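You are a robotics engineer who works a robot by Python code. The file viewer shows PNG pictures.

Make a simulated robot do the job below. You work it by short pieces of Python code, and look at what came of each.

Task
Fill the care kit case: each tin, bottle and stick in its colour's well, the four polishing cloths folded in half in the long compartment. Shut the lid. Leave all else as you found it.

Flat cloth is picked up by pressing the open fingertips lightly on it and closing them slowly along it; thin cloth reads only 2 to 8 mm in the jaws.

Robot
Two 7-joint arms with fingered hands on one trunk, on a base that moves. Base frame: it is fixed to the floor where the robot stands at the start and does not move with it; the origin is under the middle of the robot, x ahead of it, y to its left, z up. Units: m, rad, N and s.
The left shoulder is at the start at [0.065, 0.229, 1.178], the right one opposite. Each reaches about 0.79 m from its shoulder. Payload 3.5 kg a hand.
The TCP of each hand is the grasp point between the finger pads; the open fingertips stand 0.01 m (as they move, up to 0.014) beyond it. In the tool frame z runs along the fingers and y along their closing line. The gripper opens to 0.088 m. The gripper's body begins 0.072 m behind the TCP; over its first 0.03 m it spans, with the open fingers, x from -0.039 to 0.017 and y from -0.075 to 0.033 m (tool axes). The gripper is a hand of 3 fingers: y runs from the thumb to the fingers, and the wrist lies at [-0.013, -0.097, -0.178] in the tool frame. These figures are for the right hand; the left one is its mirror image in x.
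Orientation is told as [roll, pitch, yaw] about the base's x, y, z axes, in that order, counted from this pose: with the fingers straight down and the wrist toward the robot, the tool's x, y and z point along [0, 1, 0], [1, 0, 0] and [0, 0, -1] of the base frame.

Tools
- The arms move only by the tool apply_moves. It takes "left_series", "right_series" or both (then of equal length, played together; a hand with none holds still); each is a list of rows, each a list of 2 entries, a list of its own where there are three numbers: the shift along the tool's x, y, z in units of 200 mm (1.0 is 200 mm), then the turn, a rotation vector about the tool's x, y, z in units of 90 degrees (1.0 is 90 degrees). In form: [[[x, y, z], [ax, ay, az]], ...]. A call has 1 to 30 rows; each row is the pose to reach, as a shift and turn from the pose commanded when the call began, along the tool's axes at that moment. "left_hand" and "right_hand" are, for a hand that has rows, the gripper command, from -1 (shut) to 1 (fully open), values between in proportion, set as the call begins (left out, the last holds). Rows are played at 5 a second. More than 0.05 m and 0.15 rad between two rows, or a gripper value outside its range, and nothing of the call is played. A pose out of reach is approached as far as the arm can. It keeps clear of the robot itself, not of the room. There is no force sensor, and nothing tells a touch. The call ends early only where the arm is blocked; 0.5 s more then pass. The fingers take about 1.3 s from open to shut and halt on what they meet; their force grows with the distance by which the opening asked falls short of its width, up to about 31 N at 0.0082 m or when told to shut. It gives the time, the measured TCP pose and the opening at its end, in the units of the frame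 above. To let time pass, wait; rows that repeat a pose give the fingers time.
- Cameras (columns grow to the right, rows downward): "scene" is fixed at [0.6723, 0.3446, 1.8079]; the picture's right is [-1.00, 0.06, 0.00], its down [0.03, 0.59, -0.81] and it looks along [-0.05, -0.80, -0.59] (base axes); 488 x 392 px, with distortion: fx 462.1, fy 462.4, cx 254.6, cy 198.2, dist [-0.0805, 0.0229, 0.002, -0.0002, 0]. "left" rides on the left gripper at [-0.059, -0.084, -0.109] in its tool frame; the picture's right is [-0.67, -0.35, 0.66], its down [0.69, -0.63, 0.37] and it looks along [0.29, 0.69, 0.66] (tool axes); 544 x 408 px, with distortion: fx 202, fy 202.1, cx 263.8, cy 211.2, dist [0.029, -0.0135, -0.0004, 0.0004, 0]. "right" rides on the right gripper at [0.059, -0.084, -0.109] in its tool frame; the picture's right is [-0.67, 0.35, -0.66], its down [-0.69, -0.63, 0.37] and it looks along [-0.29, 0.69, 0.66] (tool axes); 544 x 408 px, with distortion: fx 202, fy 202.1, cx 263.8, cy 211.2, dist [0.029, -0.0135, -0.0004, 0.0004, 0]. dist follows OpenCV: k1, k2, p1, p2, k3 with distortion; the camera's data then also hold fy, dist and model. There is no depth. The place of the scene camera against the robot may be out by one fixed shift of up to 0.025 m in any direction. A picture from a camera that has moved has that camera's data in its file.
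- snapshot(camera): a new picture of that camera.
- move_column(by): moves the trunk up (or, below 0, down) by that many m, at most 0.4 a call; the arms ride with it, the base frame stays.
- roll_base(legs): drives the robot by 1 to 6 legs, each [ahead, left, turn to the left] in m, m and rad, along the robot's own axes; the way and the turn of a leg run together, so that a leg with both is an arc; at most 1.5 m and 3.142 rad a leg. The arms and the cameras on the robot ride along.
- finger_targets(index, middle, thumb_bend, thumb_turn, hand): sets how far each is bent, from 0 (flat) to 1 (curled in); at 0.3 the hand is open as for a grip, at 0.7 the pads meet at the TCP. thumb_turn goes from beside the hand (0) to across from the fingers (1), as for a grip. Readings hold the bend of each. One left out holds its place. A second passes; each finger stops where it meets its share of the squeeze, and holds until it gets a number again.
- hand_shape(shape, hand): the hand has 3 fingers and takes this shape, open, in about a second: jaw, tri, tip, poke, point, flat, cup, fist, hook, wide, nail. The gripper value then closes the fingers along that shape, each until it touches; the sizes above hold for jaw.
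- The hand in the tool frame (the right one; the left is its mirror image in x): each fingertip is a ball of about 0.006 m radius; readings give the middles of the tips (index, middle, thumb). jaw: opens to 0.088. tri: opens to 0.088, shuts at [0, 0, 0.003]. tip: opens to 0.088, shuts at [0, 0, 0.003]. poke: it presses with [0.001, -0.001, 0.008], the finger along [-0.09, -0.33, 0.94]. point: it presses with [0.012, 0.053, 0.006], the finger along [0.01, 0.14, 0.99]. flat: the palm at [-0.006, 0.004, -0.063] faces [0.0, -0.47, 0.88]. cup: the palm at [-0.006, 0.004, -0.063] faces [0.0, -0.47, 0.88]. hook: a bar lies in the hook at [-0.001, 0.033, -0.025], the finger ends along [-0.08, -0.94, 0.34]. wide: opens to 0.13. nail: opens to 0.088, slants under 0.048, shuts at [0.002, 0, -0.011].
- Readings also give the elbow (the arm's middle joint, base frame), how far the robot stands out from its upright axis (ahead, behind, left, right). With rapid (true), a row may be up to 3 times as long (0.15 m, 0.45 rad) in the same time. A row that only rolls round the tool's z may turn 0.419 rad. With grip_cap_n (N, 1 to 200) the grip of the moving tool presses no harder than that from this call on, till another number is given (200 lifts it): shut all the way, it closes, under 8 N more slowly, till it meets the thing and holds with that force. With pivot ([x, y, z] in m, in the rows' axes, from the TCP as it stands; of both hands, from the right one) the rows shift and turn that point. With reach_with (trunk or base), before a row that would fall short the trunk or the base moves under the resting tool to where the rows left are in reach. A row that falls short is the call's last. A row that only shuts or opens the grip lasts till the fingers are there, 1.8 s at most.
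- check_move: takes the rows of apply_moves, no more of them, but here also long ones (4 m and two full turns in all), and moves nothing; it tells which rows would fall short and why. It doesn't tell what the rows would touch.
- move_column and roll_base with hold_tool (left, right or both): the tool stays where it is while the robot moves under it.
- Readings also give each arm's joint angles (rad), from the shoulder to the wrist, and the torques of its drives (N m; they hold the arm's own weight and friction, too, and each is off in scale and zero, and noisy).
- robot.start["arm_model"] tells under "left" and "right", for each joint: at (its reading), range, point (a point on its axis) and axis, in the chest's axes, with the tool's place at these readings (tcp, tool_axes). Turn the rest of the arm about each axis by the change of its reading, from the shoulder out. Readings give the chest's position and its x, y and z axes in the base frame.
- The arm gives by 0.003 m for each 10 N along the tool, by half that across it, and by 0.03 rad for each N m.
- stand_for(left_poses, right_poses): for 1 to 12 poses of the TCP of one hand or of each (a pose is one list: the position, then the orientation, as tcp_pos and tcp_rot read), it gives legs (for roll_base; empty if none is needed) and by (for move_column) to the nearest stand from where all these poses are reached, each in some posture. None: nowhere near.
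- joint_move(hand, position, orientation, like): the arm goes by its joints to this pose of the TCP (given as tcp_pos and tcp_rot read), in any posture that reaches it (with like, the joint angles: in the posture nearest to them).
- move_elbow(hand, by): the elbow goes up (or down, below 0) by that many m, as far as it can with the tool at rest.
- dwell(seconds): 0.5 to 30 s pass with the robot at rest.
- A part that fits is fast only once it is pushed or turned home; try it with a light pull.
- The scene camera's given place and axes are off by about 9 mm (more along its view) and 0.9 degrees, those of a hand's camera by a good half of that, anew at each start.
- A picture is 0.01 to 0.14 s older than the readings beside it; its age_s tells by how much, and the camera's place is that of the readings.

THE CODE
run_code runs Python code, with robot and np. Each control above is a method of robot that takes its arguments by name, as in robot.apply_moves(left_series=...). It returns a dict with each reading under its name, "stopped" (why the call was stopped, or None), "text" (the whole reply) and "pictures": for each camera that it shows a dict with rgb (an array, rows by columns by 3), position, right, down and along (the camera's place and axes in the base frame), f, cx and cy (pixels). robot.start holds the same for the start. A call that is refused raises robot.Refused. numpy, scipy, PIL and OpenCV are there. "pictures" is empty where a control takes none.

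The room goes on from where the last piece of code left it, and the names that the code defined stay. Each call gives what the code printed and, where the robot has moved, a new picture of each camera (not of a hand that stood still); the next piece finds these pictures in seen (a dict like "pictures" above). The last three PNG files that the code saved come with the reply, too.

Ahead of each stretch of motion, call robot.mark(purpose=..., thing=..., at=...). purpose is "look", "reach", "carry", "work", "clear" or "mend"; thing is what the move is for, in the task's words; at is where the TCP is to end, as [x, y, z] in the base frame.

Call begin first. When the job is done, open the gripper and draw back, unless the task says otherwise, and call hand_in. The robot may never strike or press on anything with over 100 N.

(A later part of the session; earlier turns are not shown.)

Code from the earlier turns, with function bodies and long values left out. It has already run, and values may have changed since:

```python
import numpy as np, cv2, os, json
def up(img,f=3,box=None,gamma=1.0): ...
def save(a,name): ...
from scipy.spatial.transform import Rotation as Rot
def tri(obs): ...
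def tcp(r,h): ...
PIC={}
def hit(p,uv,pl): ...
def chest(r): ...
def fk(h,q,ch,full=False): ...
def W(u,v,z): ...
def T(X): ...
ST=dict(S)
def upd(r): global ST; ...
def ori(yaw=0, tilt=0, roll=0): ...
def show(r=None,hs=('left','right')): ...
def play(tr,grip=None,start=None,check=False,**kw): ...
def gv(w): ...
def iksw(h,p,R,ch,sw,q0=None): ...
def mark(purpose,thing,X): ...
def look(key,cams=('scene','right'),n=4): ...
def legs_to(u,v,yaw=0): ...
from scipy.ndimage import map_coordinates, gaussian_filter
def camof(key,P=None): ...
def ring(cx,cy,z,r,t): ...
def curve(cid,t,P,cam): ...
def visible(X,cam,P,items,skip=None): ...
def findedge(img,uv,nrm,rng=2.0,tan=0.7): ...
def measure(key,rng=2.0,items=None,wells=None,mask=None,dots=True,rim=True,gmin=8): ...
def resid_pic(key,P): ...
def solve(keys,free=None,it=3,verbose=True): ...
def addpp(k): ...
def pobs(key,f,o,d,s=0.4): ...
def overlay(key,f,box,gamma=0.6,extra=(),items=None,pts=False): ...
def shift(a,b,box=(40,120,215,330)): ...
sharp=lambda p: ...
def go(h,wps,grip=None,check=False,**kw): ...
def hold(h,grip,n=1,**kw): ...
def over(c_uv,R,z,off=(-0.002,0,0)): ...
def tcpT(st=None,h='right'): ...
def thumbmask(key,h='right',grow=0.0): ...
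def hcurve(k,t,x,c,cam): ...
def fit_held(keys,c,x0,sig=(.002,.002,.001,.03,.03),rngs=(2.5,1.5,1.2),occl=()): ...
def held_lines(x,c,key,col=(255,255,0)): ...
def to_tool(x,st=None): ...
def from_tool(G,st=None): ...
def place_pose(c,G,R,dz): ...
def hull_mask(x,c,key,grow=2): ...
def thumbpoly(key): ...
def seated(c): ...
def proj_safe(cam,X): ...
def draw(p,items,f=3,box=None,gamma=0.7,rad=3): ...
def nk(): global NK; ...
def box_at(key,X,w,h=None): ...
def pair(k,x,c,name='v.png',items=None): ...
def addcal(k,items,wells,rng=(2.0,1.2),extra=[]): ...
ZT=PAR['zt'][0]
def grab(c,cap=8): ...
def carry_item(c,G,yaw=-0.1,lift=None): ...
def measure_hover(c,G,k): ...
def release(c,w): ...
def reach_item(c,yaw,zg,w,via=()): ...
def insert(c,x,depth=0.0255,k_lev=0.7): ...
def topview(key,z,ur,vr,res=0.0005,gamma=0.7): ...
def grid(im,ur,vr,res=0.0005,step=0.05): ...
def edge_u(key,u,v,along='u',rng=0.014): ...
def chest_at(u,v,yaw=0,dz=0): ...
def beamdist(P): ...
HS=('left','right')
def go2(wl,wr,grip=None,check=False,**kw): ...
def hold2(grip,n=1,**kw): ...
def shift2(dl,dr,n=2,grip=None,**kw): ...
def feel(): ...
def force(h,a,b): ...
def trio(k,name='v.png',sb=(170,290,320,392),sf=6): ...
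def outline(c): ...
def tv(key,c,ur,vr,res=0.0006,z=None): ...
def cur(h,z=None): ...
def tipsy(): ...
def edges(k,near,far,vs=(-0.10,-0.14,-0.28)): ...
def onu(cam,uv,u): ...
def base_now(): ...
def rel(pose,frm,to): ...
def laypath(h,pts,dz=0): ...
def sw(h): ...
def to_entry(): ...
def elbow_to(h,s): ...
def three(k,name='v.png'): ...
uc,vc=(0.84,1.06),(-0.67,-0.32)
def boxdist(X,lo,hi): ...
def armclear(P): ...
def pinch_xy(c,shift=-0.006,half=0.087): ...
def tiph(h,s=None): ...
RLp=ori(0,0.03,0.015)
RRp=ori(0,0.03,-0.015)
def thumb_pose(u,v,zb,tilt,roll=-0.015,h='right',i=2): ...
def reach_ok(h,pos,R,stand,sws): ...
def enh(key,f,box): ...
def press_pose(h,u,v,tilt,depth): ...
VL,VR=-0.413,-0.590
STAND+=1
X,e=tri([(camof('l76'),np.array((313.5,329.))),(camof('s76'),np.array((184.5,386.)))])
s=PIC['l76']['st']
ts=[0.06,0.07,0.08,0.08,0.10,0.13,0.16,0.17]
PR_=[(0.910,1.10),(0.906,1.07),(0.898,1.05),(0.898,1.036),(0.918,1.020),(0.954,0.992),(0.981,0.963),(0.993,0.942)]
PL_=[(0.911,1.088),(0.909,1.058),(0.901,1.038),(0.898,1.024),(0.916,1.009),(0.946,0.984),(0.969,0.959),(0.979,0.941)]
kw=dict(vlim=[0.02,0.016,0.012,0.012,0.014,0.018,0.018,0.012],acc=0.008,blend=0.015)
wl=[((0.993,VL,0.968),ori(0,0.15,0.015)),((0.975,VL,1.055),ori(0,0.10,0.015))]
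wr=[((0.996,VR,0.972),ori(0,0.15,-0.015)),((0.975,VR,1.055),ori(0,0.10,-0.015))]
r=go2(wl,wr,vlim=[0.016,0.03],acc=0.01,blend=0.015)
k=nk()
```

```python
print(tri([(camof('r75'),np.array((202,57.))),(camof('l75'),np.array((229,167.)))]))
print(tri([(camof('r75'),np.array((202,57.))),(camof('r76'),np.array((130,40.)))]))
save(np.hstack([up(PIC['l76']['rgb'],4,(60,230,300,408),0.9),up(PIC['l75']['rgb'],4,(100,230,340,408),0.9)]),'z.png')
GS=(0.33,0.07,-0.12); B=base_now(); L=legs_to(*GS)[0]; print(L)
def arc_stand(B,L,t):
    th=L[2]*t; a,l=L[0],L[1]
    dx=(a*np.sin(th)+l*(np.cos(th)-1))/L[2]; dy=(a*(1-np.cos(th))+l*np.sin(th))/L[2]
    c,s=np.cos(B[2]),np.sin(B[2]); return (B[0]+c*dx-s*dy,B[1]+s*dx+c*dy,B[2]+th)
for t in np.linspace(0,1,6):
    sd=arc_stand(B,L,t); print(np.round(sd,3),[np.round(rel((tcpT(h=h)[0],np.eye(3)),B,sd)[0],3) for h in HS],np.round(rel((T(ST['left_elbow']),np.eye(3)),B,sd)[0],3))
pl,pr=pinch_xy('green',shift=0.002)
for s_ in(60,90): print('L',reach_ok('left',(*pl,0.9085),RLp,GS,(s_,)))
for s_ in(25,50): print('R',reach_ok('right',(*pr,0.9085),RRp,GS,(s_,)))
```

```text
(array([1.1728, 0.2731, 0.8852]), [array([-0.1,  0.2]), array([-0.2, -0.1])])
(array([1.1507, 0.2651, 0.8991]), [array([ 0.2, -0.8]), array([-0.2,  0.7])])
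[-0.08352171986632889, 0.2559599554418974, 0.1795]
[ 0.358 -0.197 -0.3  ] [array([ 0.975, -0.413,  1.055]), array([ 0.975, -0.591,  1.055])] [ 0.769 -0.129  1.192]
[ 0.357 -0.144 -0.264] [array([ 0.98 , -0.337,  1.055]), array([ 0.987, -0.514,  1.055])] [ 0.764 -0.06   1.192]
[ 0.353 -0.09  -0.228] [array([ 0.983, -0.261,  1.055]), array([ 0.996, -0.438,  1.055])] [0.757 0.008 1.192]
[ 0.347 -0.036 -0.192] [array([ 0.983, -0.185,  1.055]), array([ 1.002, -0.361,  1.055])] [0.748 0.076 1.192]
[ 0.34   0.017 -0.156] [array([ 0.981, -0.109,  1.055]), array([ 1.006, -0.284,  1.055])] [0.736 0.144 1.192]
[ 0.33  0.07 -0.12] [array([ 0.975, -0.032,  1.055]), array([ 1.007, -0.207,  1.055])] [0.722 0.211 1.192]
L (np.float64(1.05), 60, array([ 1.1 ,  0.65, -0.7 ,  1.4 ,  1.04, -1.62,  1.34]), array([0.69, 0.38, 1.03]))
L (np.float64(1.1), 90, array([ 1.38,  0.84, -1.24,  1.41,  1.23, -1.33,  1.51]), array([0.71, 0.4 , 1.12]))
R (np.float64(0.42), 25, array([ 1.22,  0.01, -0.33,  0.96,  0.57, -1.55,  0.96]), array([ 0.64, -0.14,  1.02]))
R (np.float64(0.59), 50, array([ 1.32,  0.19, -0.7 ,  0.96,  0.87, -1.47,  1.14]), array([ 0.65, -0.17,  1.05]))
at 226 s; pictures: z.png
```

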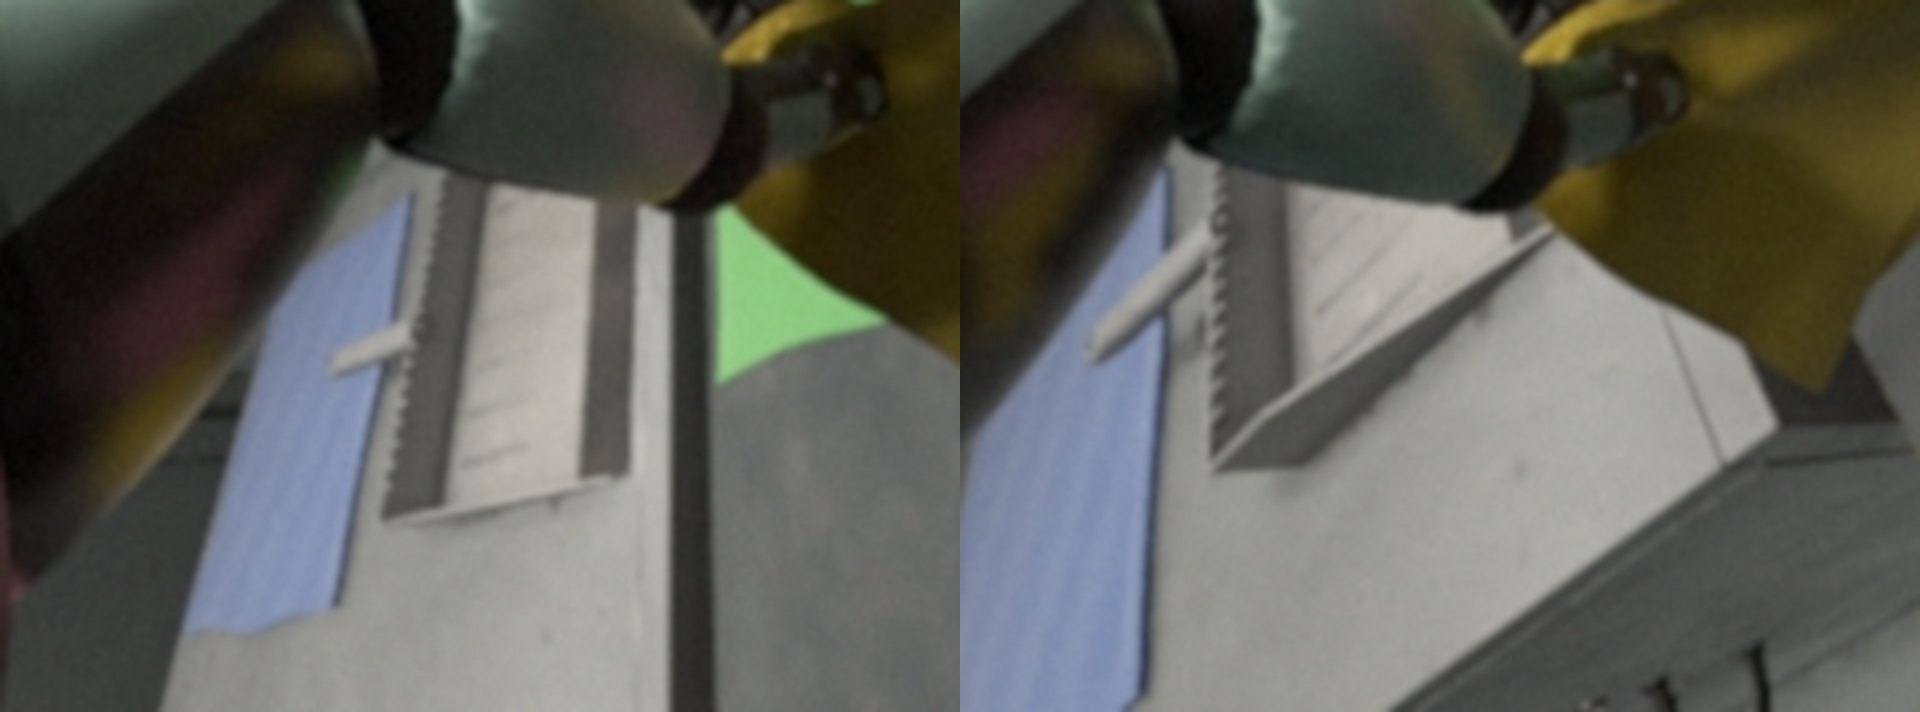

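```python
print(tri([(camof('l76'),np.array((155.75,360.))),(camof('l75'),np.array((163.25,347.5)))]))
print(tri([(camof('l76'),np.array((143,321.5))),(camof('l75'),np.array((133,318.)))]))
print(tri([(camof('l76'),np.array((217,348.5))),(camof('l75'),np.array((247.5,288.)))]))
for s_ in (60,90): print(np.round(T(iksw('left',W(*pl,0.9085),RLp,chest_at(*GS),s_,np.array(ST['left_joint angles']))[3])[3:6],3))
```

```text
(array([0.807 , 0.5198, 0.9445]), [array([-0.1, -0. ]), array([ 0.2, -0. ])])
(array([0.9221, 0.6337, 0.9591]), [array([0., 0.]), array([-0.1,  0. ])])
(array([0.8103, 0.3318, 0.888 ]), [array([-2.5, -1.3]), array([3.9, 0.9])])
[[0.688 0.383 1.034]
 [0.768 0.33  1.04 ]
 [0.891 0.186 1.084]]
[[0.706 0.403 1.118]
 [0.781 0.345 1.105]
 [0.891 0.186 1.084]]
at 226 s; pictures: none, as the robot has not moved
```

```python
GS=(0.324,0.07,-0.12)
mark('reach','green cloth',W(0.99,0.089,0.92))
r=upd(robot.roll_base(legs=legs_to(*GS))); STAND+=1; print(r['stopped'],base_now()); print(tipsy())
k=nk(); look(k,('scene','right','left'),n=3); print(k)
urg=(0.82,1.12); vrg=(-0.06,0.24)
save(np.hstack([tv(c+k,'green',urg,vrg,0.0005) for c in 'lr']),'v1.png'); print(outline('green'))
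edges(k,0.846,1.094,vs=(0.2,0.178,0.14,0.09,0.04,0.004,-0.02))
```

```text
None (np.float64(0.32044108036713853), np.float64(0.06660813773962639), -0.11750000000000001)
l [  7.    7.1 -49.8] z[3.2 3.9 1.3] tcp[0.9668 1.0557] | r [  5.6   7.7 -49.7] z[2.8 3.3 0.8] tcp[0.9985 1.0561]
80
[[ 0.8359 -0.0285]
 [ 1.0891 -0.0349]
 [ 1.095   0.2155]
 [ 0.8362  0.2213]
 [ 0.8359 -0.0285]]
0.2 {'l': [nan, nan], 'r': [nan, nan], 's': [nan, nan]}
0.178 {'l': [nan, nan], 'r': [nan, nan], 's': [nan, nan]}
0.14 {'l': [nan, 1.0943], 'r': [nan, nan], 's': [nan, nan]}
0.09 {'l': [nan, 1.0868], 'r': [nan, 1.0978], 's': [nan, nan]}
0.04 {'l': [nan, 1.091], 'r': [nan, 1.091], 's': [nan, nan]}
0.004 {'l': [nan, 1.0875], 'r': [nan, 1.0872], 's': [nan, nan]}
-0.02 {'l': [nan, 1.0868], 'r': [nan, 1.0868], 's': [nan, nan]}
at 228 s; pictures: scene, right, left, v1.png
```

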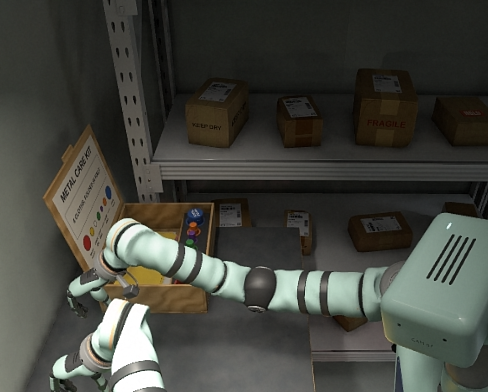

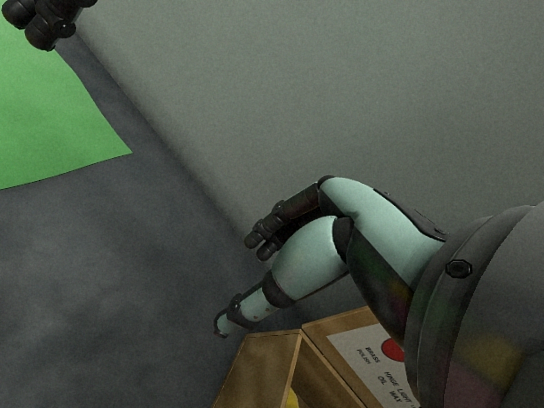

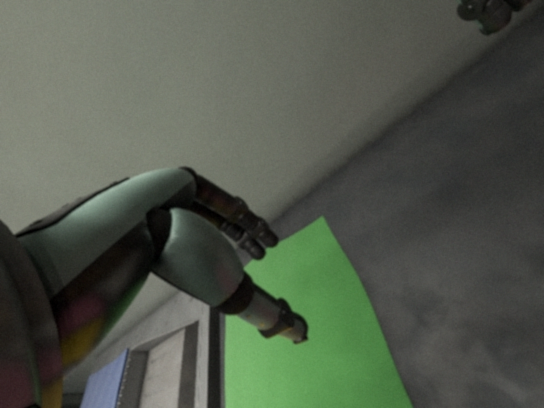

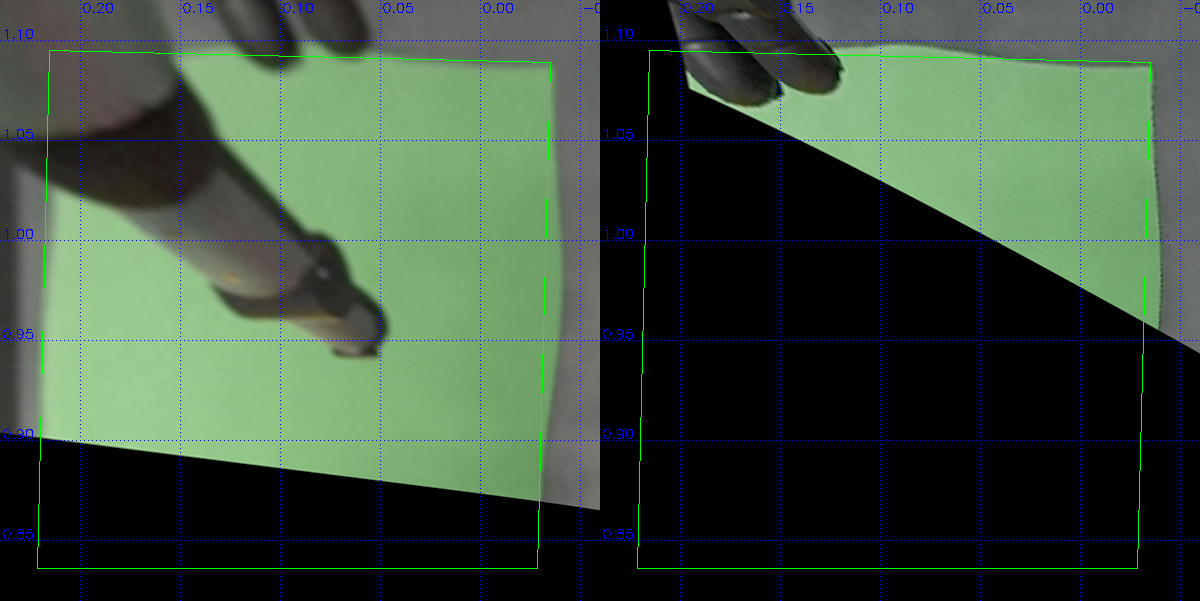

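```python
pl=(0.990,0.174); pr=(0.983,0.0)
RL1=ori(0,0.008,0.015); RR1=ori(0,0.005,-0.015)
wl=[((pl[0],pl[1],0.975),RL1),((pl[0],pl[1],0.921),RL1)]; wr=[((pr[0],pr[1],0.975),RR1),((pr[0],pr[1],0.921),RR1)]
kw=dict(vlim=[0.04,0.016],blend=[0.03,0],acc=0.012)
r=go2(wl,wr,check=True,**kw); assert 'every row' in r['text']
r=go2(wl,wr,**kw); show(); print(tipsy(),sw('left'),sw('right'),tiph('left'),tiph('right'))
A0=dict(ST)
k=nk(); look(k,('right','left'),n=2); print(k)
save(np.hstack([tv(c+k,'green',urg,vrg,0.0005) for c in 'lr']),'v1.png')
edges(k,0.846,1.094,vs=(0.2,0.174,0.14,0.09,0.04,0.0,-0.02))
```

```text
11 rows; every row is in reach
left uvz [0.9899 0.1732 0.9208] rpy [ 0.016  -0.01   -0.0005] w 0.0426 elbow [0.702 0.402 1.11 ] q [1.346, 0.845, -1.117, 1.442, 1.257, -1.438, 1.489]
right uvz [ 0.9828 -0.0005  0.92  ] rpy [-0.014  -0.005  -0.0025] w 0.0426 elbow [ 0.644 -0.161  1.035] q [1.278, 0.115, -0.51, 1.002, 0.784, -1.611, 1.093]
t 231.3 base [0.3205 0.0664] -0.1175 chest [0.3393 0.0656 1.1469] [0.9695, -0.1973, -0.1452] [0.71, 0.26, 0.45, 0.31]
l [  7.    7.1 -49.8] z[3.2 3.9 1.3] tcp[0.9899 0.9208] | r [  5.6   7.7 -49.7] z[2.8 3.3 0.8] tcp[0.9828 0.92  ] 84 38 [10.5 10.1 12. ] [10.1  9.8 12. ]
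81
Traceback (most recent call last):
  File "code118", line 10, in <module>
    edges(k,0.846,1.094,vs=(0.2,0.174,0.14,0.09,0.04,0.0,-0.02))
    ~~~~~^^^^^^^^^^^^^^^^^^^^^^^^^^^^^^^^^^^^^^^^^^^^^^^^^^^^^^^
  File "code57", line 13, in edges
    for v in vs: print(v,{c:np.round([edge_u(c+k,near,v,rng=0.014),edge_u(c+k,far,v,rng=0.012)],4).tolist() for c in 'lrs'})
                                      ~~~~~~^^^^^^^^^^^^^^^^^^^^^^
  File "code44", line 4, in edge_u
    cam=camof(key); s=np.arange(-rng,rng,0.00025); prof=0
  File "code15", line 20, in camof
    P=PAR if P is None else P; p=PIC[key]; q=cor(p,cal={p['cam']:P['cal_'+p['cam']]+(P['pp_'+key] if 'pp_'+key in P else 0)})
                                 ~~~^^^^^
KeyError: 's81'
at 231 s; pictures: scene, right, left, v1.png
```

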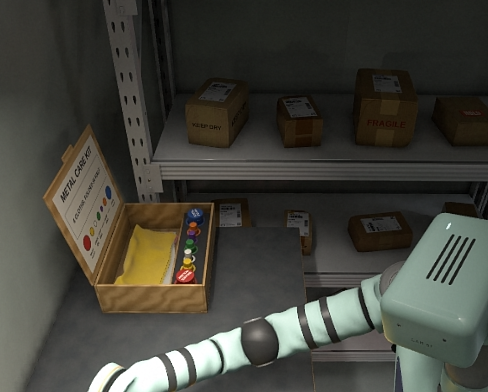

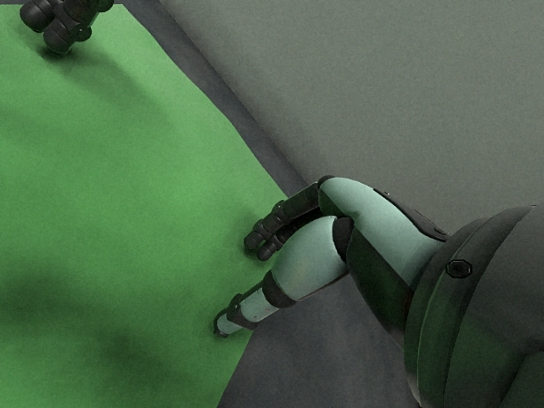

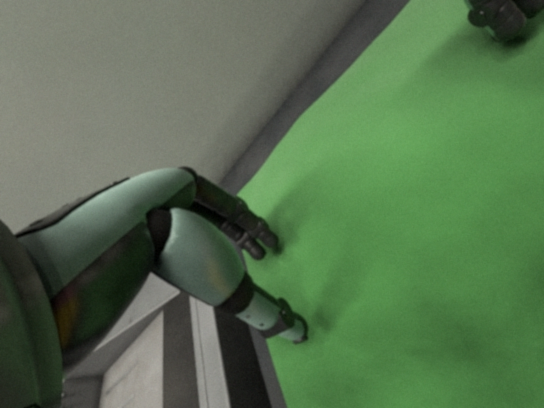

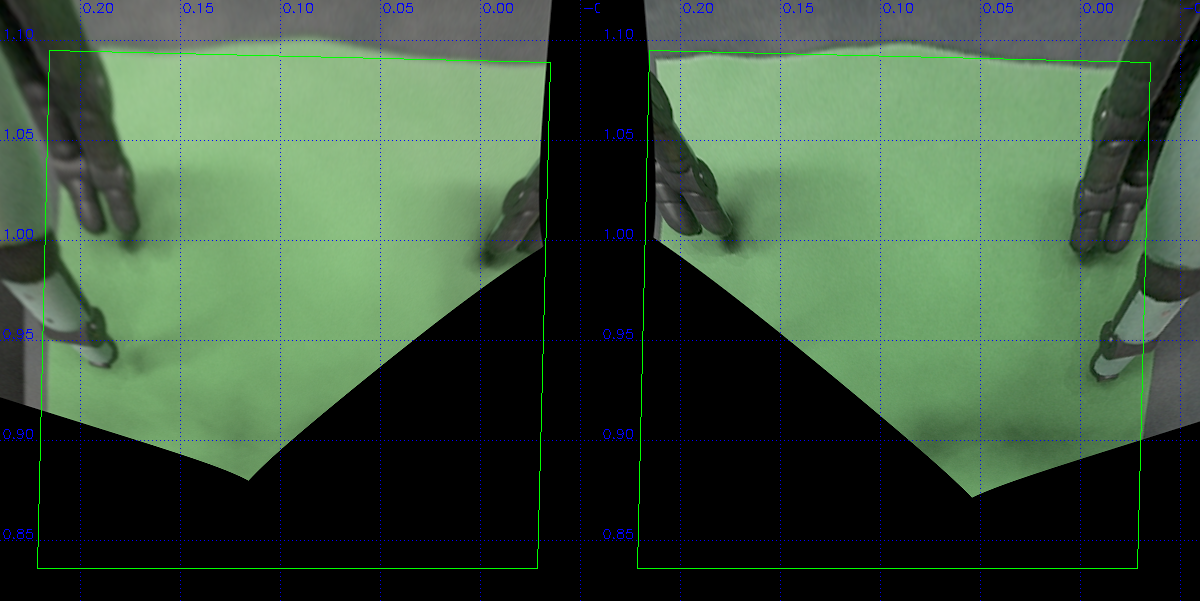

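```python
r=shift2((-0.0015,0,-(tiph('left')[:2].min()+3.7)/1000),(-0.0015,0,-(tiph('right')[:2].min()+3.9)/1000),n=3)
print(tipsy(),tiph('left'),tiph('right')); print('F',force('left',A0,ST),force('right',A0,ST))
```

```text
l [  7.    6.6 -49.8] z[3.2 3.  1.3] tcp[0.989  0.9103] | r [  5.6   7.7 -49.7] z[2.8 3.3 0.8] tcp[0.9816 0.9105] [0.1 0.5 1.4] [0.6 0.4 2.2]
F [2.347  1.6818 7.8266] [ 2.8818 -0.6418  6.7872]
at 233 s; pictures: scene, right, left
```

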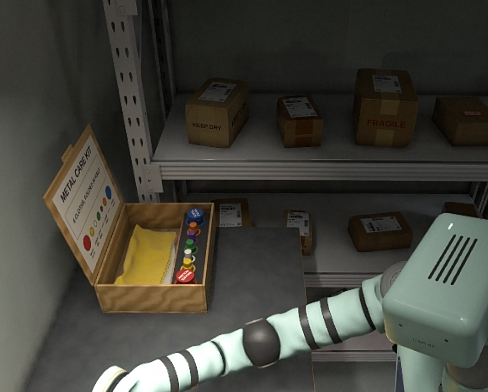

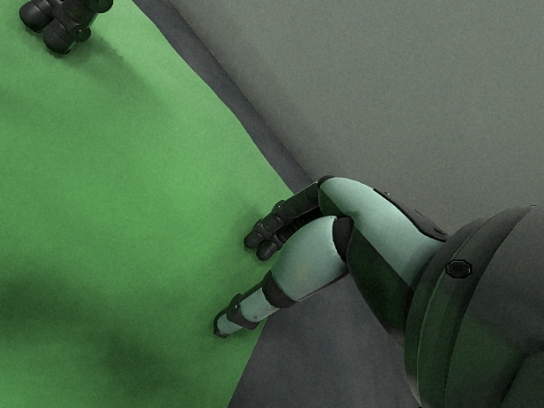

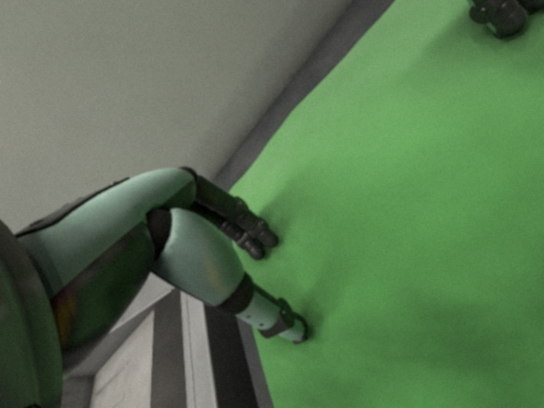

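```python
mark('work','green cloth',W(0.985,0.087,0.91))
upd(robot.finger_targets(thumb_bend=0.76,hand='left')); print(tipsy(),tiph('left'),tiph('right'))
k=nk(); look(k,('right','left'),n=1); three(k,'z.png'); print(k)
```

```text
l [ 6.   6.  -2.2] z[3.2 3.2 1.1] tcp[0.988  0.9101] | r [  5.6   7.7 -49.7] z[2.8 3.3 0.8] tcp[0.9815 0.9104] [-0.2  0.   1.9] [0.5 0.3 2.1]
82
at 234 s; pictures: scene, left, z.png
```

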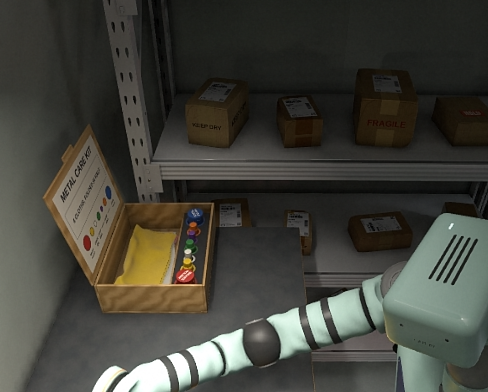

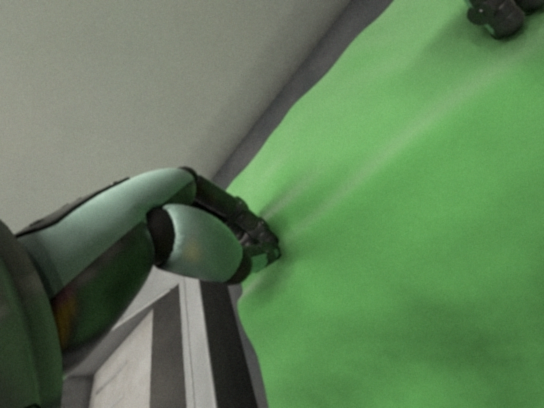

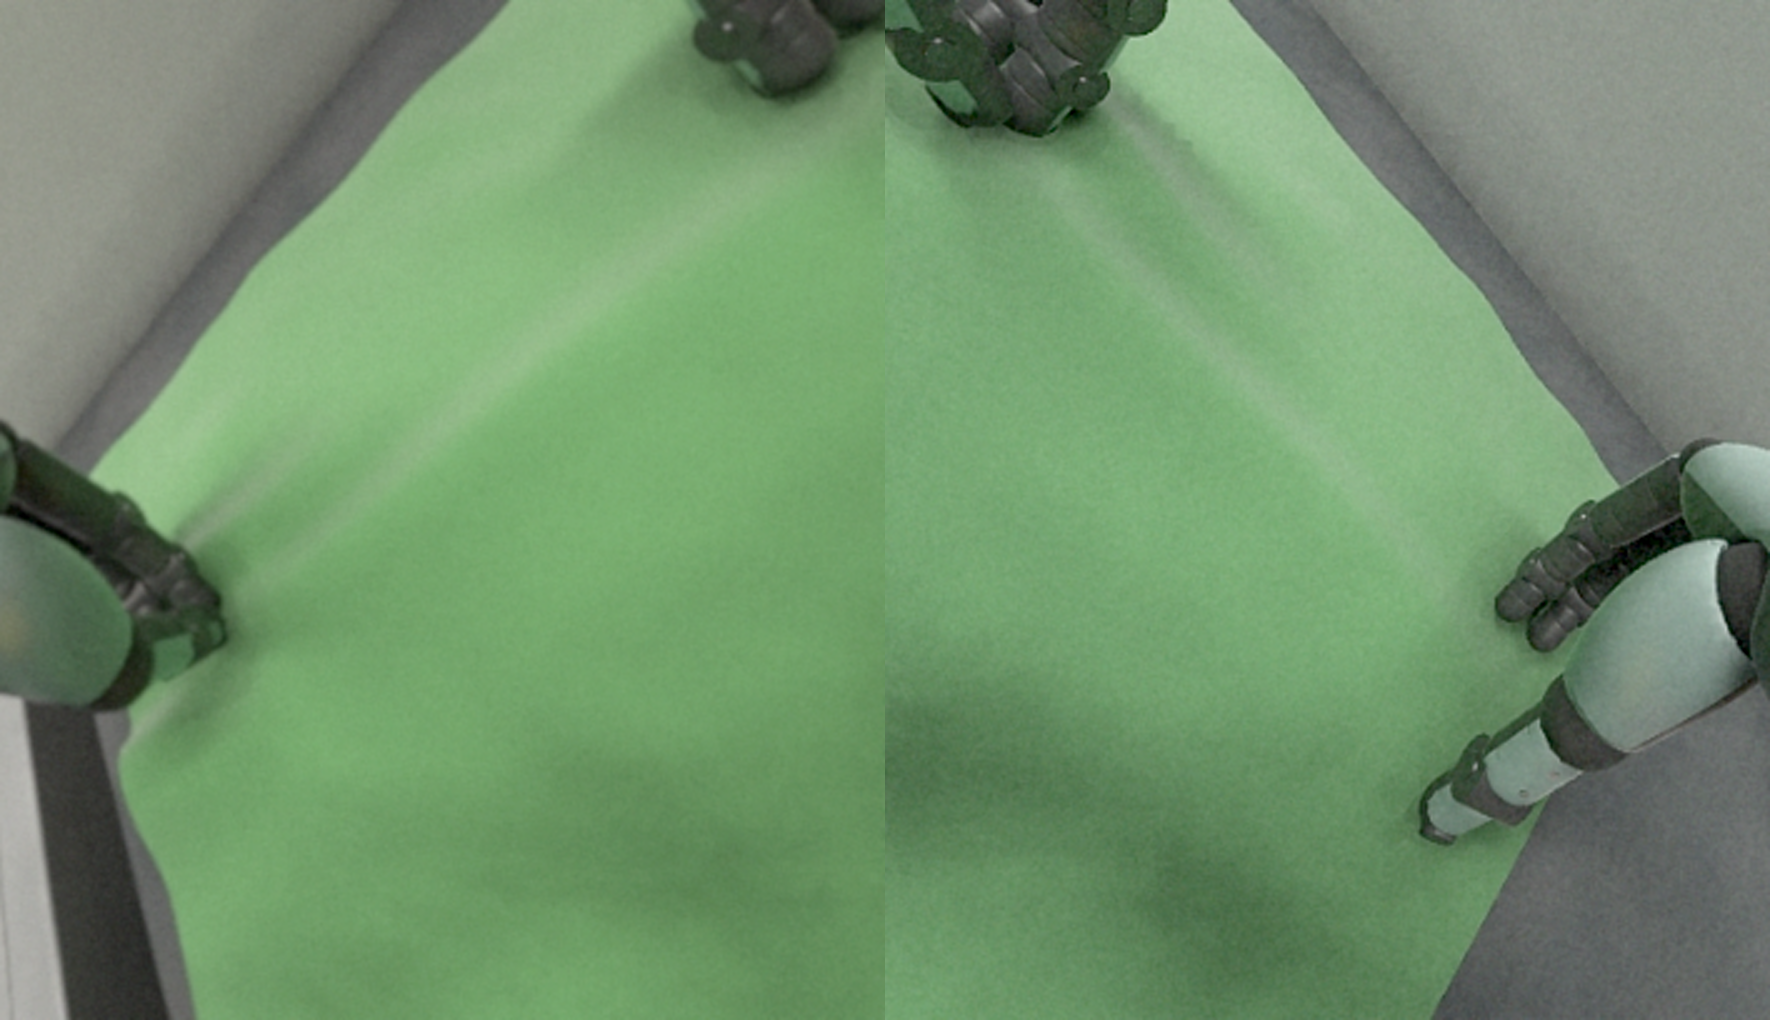

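```python
look(k,('right','left','scene'),n=4)
def tvh(key,ur,vr,res=0.0005):
    a=topview(key,ZT+0.001,ur,vr,res,1.0).astype(float); g=a.sum(2); m=g>5
    b=gaussian_filter(g*m,25)/np.maximum(gaussian_filter(m*1.0,25),1e-3); o=np.clip(128+2.2*(gaussian_filter(g,1)-b),0,255)*m
    return grid(np.dstack([o]*3).astype(np.uint8),ur,vr,res)
save(np.hstack([tv(c+k,'green',urg,vrg,0.0005) for c in 'lr']),'v1.png')
save(np.hstack([tvh(c+k,urg,vrg) for c in 'lr']),'v2.png')
edges(k,0.846,1.094,vs=(0.2,0.174,0.14,0.09,0.04,0.0,-0.02))
```

```text
0.2 {'l': [nan, nan], 'r': [nan, nan], 's': [nan, nan]}
0.174 {'l': [nan, 1.101], 'r': [nan, 1.0978], 's': [nan, nan]}
0.14 {'l': [nan, 1.0985], 'r': [nan, 1.0955], 's': [nan, nan]}
0.09 {'l': [nan, 1.1035], 'r': [nan, 1.101], 's': [nan, nan]}
0.04 {'l': [nan, 1.094], 'r': [nan, 1.0918], 's': [nan, nan]}
0.0 {'l': [nan, 1.092], 'r': [nan, 1.0883], 's': [nan, nan]}
-0.02 {'l': [nan, nan], 'r': [nan, nan], 's': [nan, nan]}
at 234 s; pictures: v1.png, v2.png
```

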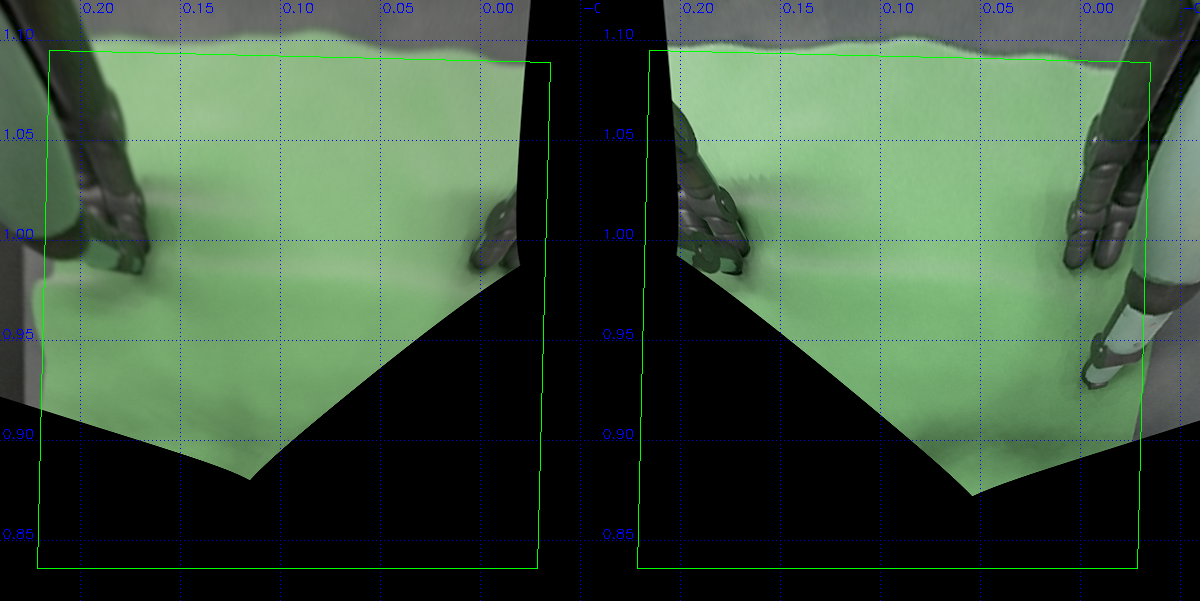

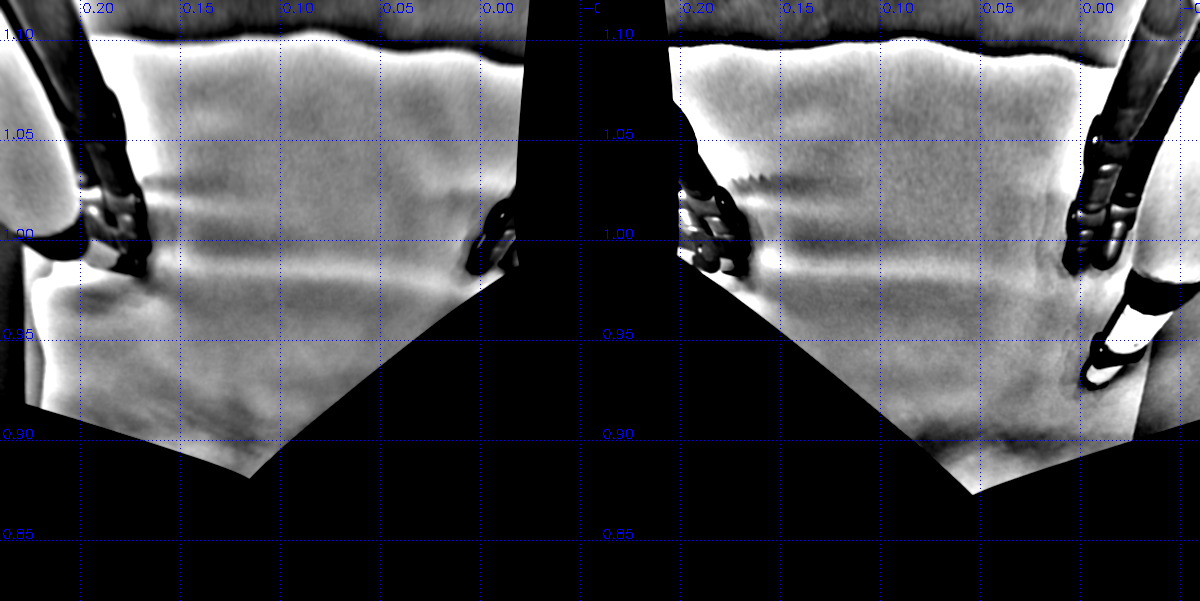

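```python
mark('mend','green cloth',W(0.985,0.087,0.91))
p,R=tcp(ST,'right'); pL,RLm=tcp(ST,'left'); w=Rot.from_matrix(ori(0,0.005,-0.015).T@ori(0,0.03,-0.015)).as_rotvec()
r=play({'right':[(p+[0,0,-0.0002*i],R@Rot.from_rotvec(w*i/3).as_matrix()) for i in(1,2,3)],'left':[(pL+W(0.001*i,0,0.005*i),RLm) for i in(1,2,3)]})
print(tipsy(),tiph('left'),tiph('right'),force('right',A0,ST))
upd(robot.finger_targets(thumb_bend=0.76,hand='right')); print(tipsy(),tiph('left'),tiph('right'))
k=nk(); look(k,('right','left','scene'),n=2); three(k,'z.png'); print(k)
save(np.hstack([tv(c+k,'green',urg,vrg,0.0005) for c in 'lr']),'v1.png')
```

```text
l [ 8.3  6.8 -0.2] z[3.4 4.  0.4] tcp[0.9912 0.9224] | r [  6.5   7.7 -49.7] z[3.6 3.3 0.8] tcp[0.982  0.9101] [11.9 11.6 14.9] [-0.4  0.1  0.8] [3.2317 0.1988 7.5209]
l [ 8.3  6.8 -0.2] z[3.4 4.  0.4] tcp[0.9906 0.9223] | r [ 9.   7.7 -5.9] z[3.3 3.3 1.6] tcp[0.9801 0.9107] [11.8 11.5 14.8] [0.5 0.7 1.9]
83
at 236 s; pictures: scene, right, left, z.png, v1.png
```

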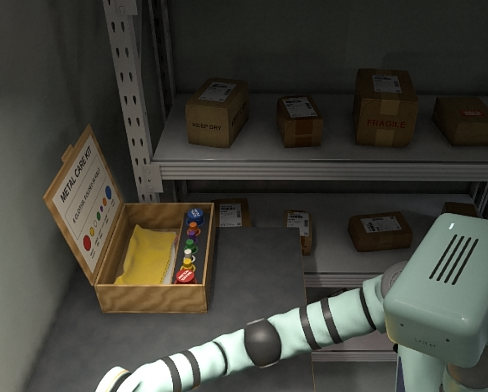

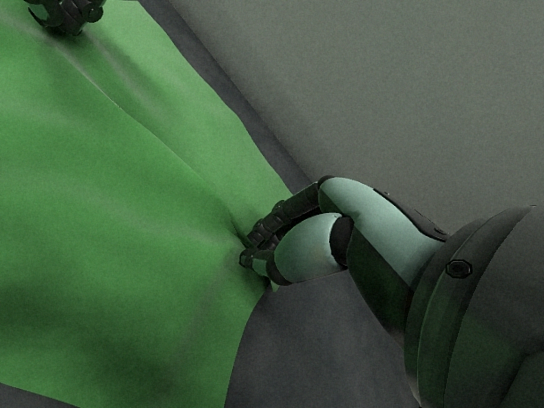

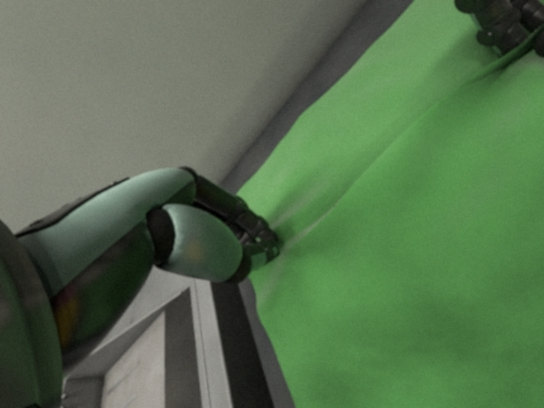

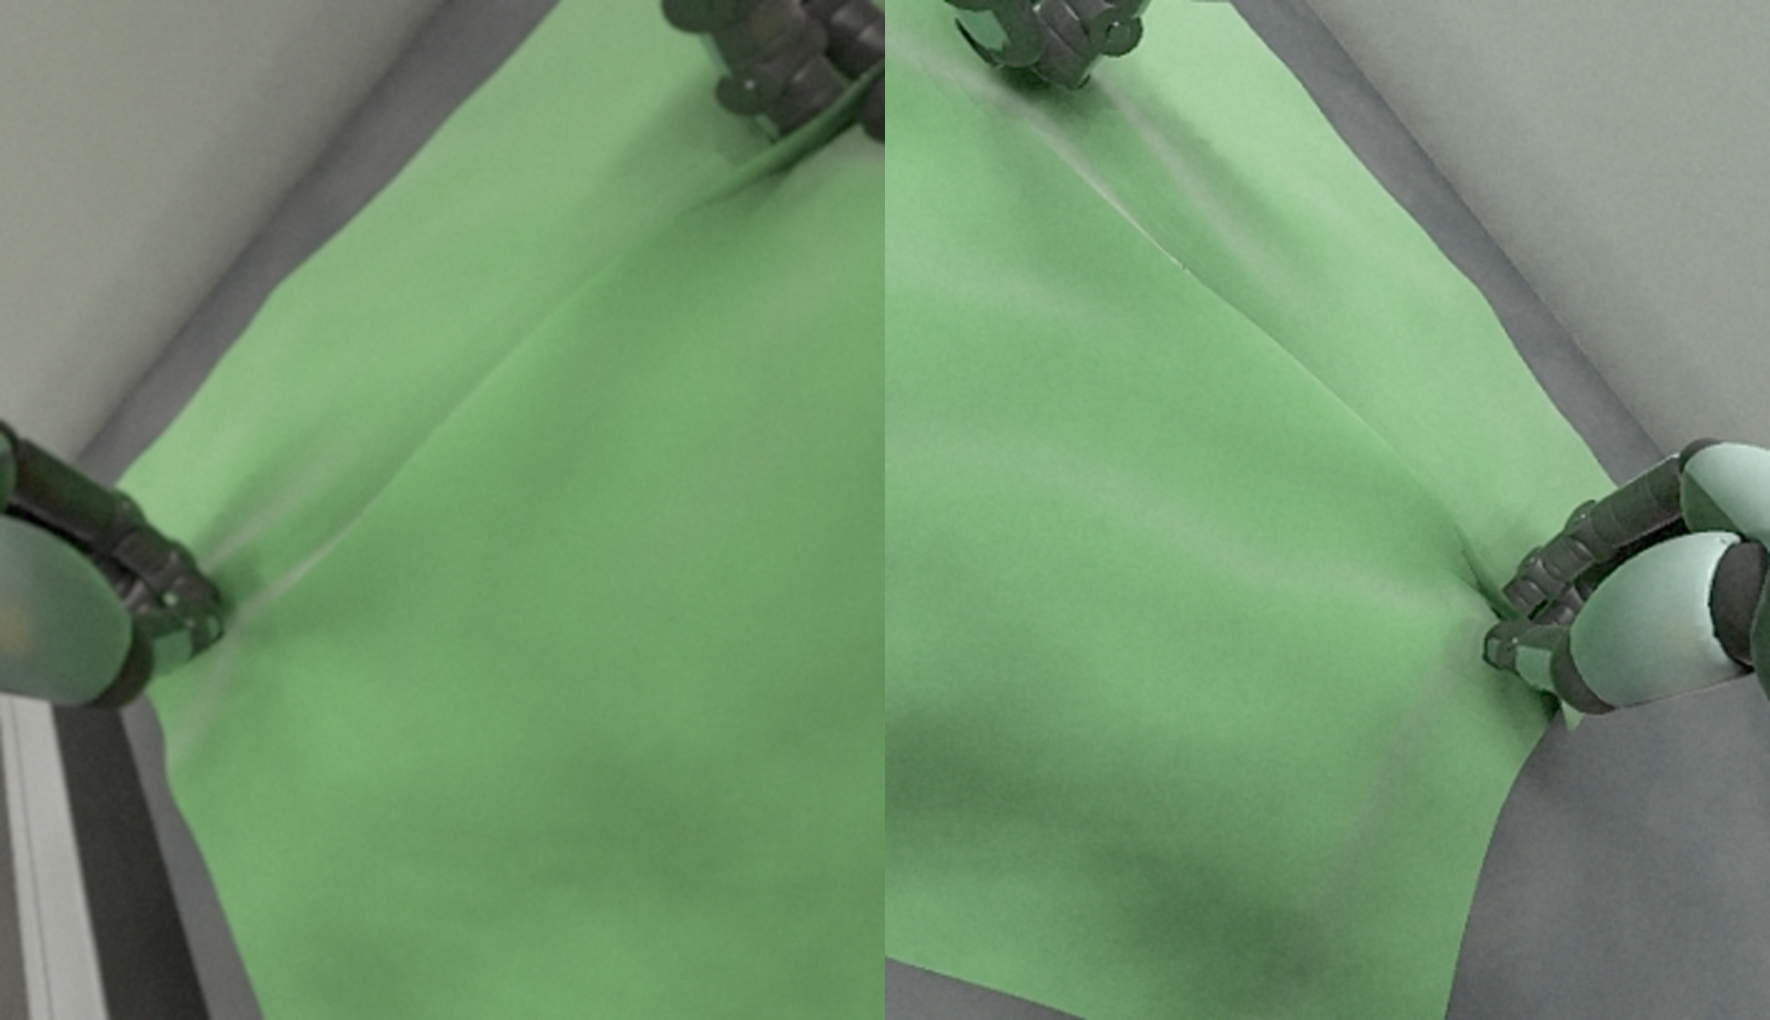

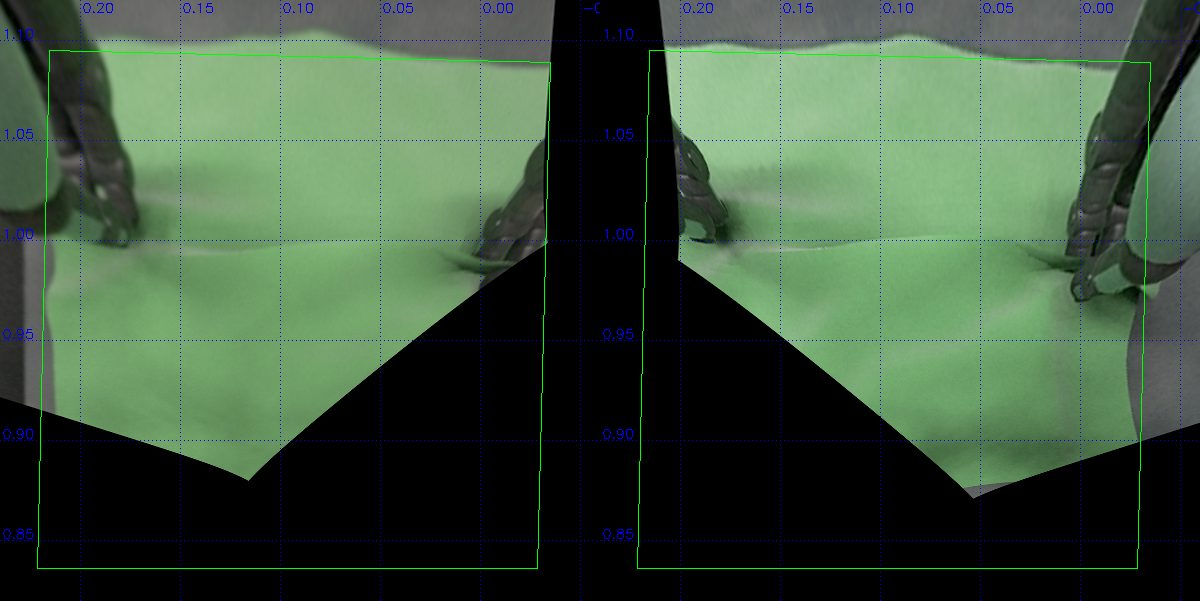

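```python
upd(robot.finger_targets(thumb_bend=0.3,hand='left')); A1=dict(ST)
a=press_pose('left',0.997,0.173,0.025,0.0036)
r=go('left',[((0.997,0.173,0.921),a[1]),a],vlim=[0.008,0.005],acc=0.006,blend=0.003)
print(tipsy(),tiph('left'),force('left',A1,ST))
k=nk(); look(k,('right','left'),n=1); three(k,'z.png'); print(k)
```

```text
l [  6.5   7.2 -50.5] z[2.7 2.7 0.9] tcp[0.9973 0.9102] | r [ 9.   7.7 -5. ] z[3.3 3.3 1. ] tcp[0.9799 0.9106] [0.6 0.8 0.8] [ 6.1821 -0.2135  5.104 ]
84
at 239 s; pictures: scene, left, z.png
```

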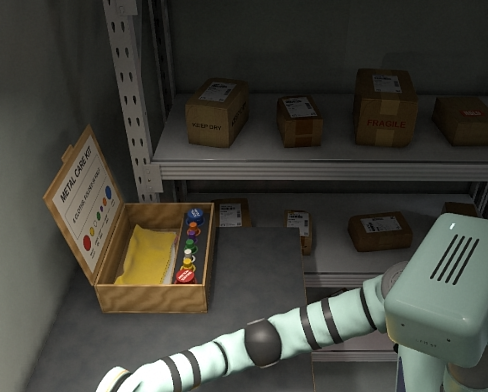

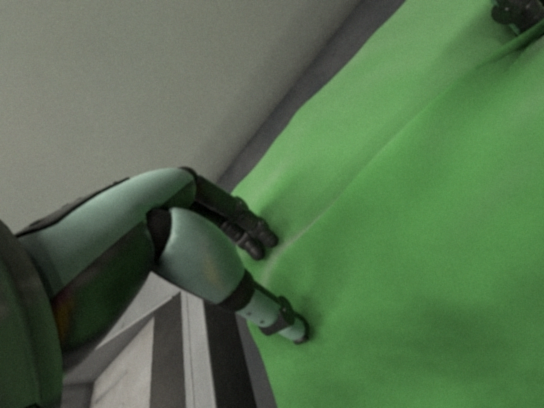

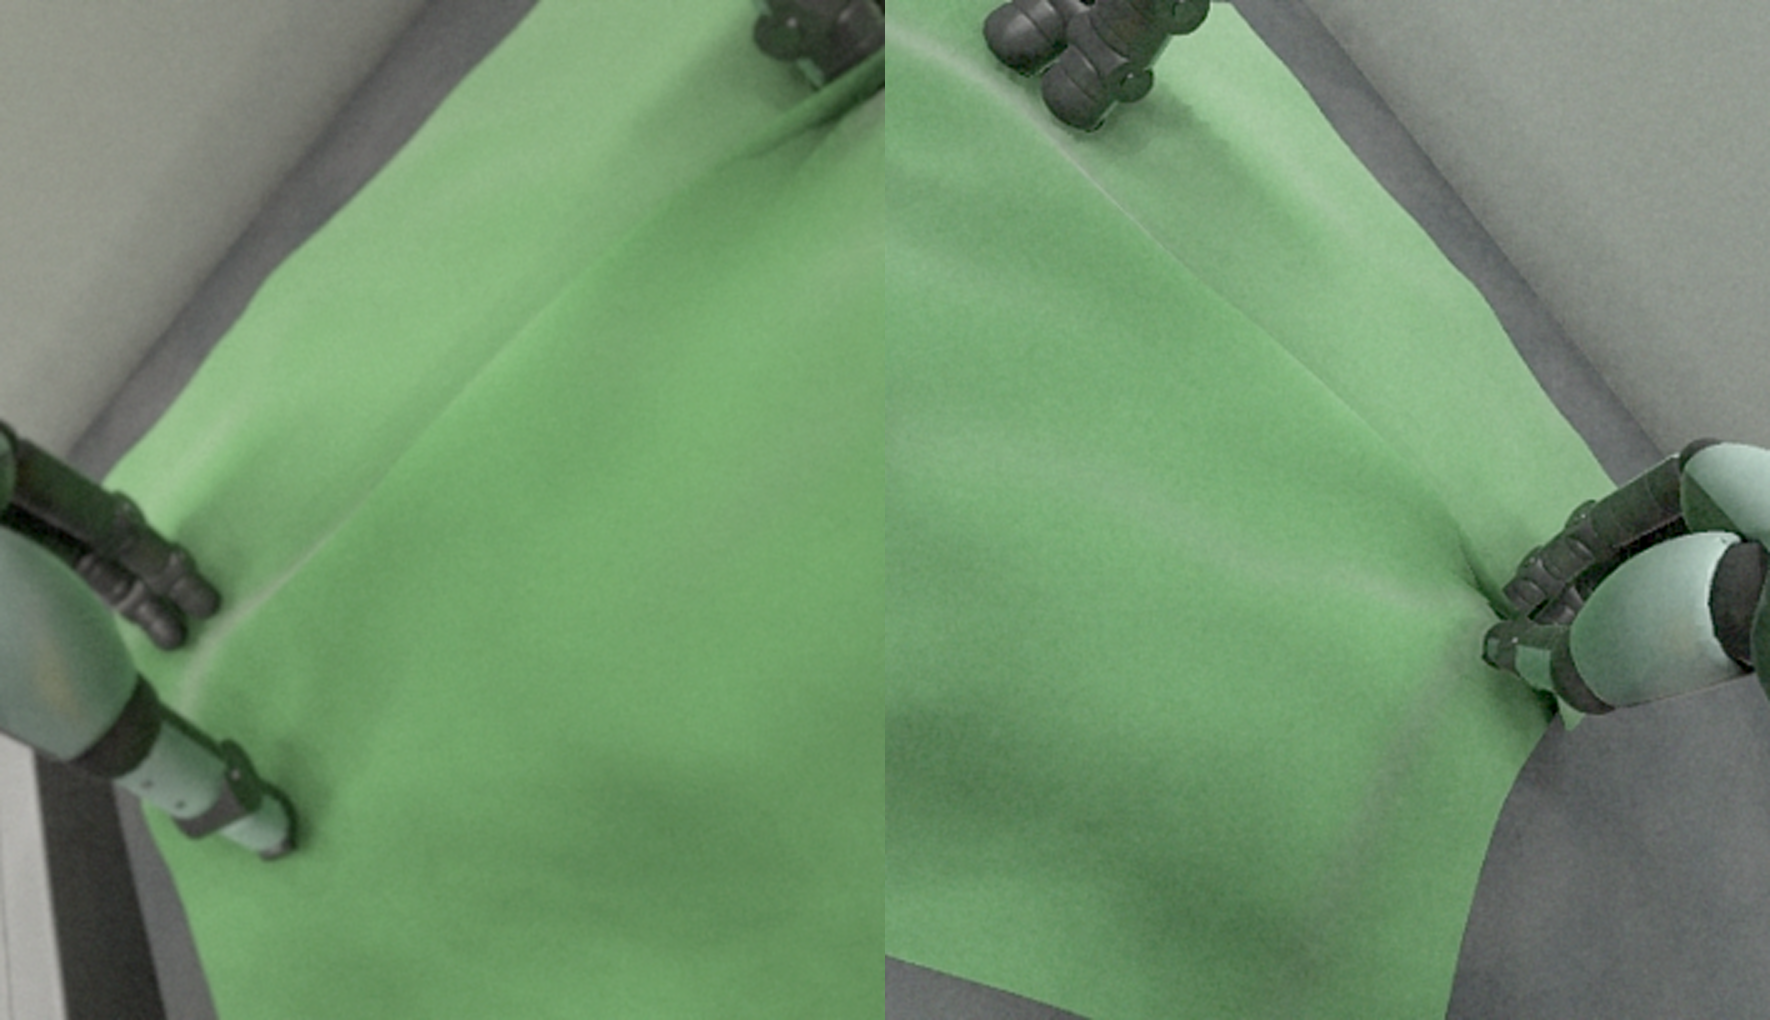

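```python
upd(robot.finger_targets(thumb_bend=0.76,hand='left')); print(tipsy(),tiph('left'),tiph('right'))
k=nk(); look(k,('right','left'),n=2); three(k,'z.png'); print(k)
save(np.hstack([tv(c+k,'green',urg,vrg,0.0005) for c in 'lr']),'v1.png')
```

```text
l [ 6.5  7.2 -6.1] z[2.7 2.7 2.3] tcp[0.9961 0.9105] | r [ 9.   7.7 -4.5] z[3.3 3.3 2. ] tcp[0.9801 0.9104] [0.8 1.1 1. ] [0.2 0.5 1.2]
85
at 240 s; pictures: scene, left, z.png, v1.png
```

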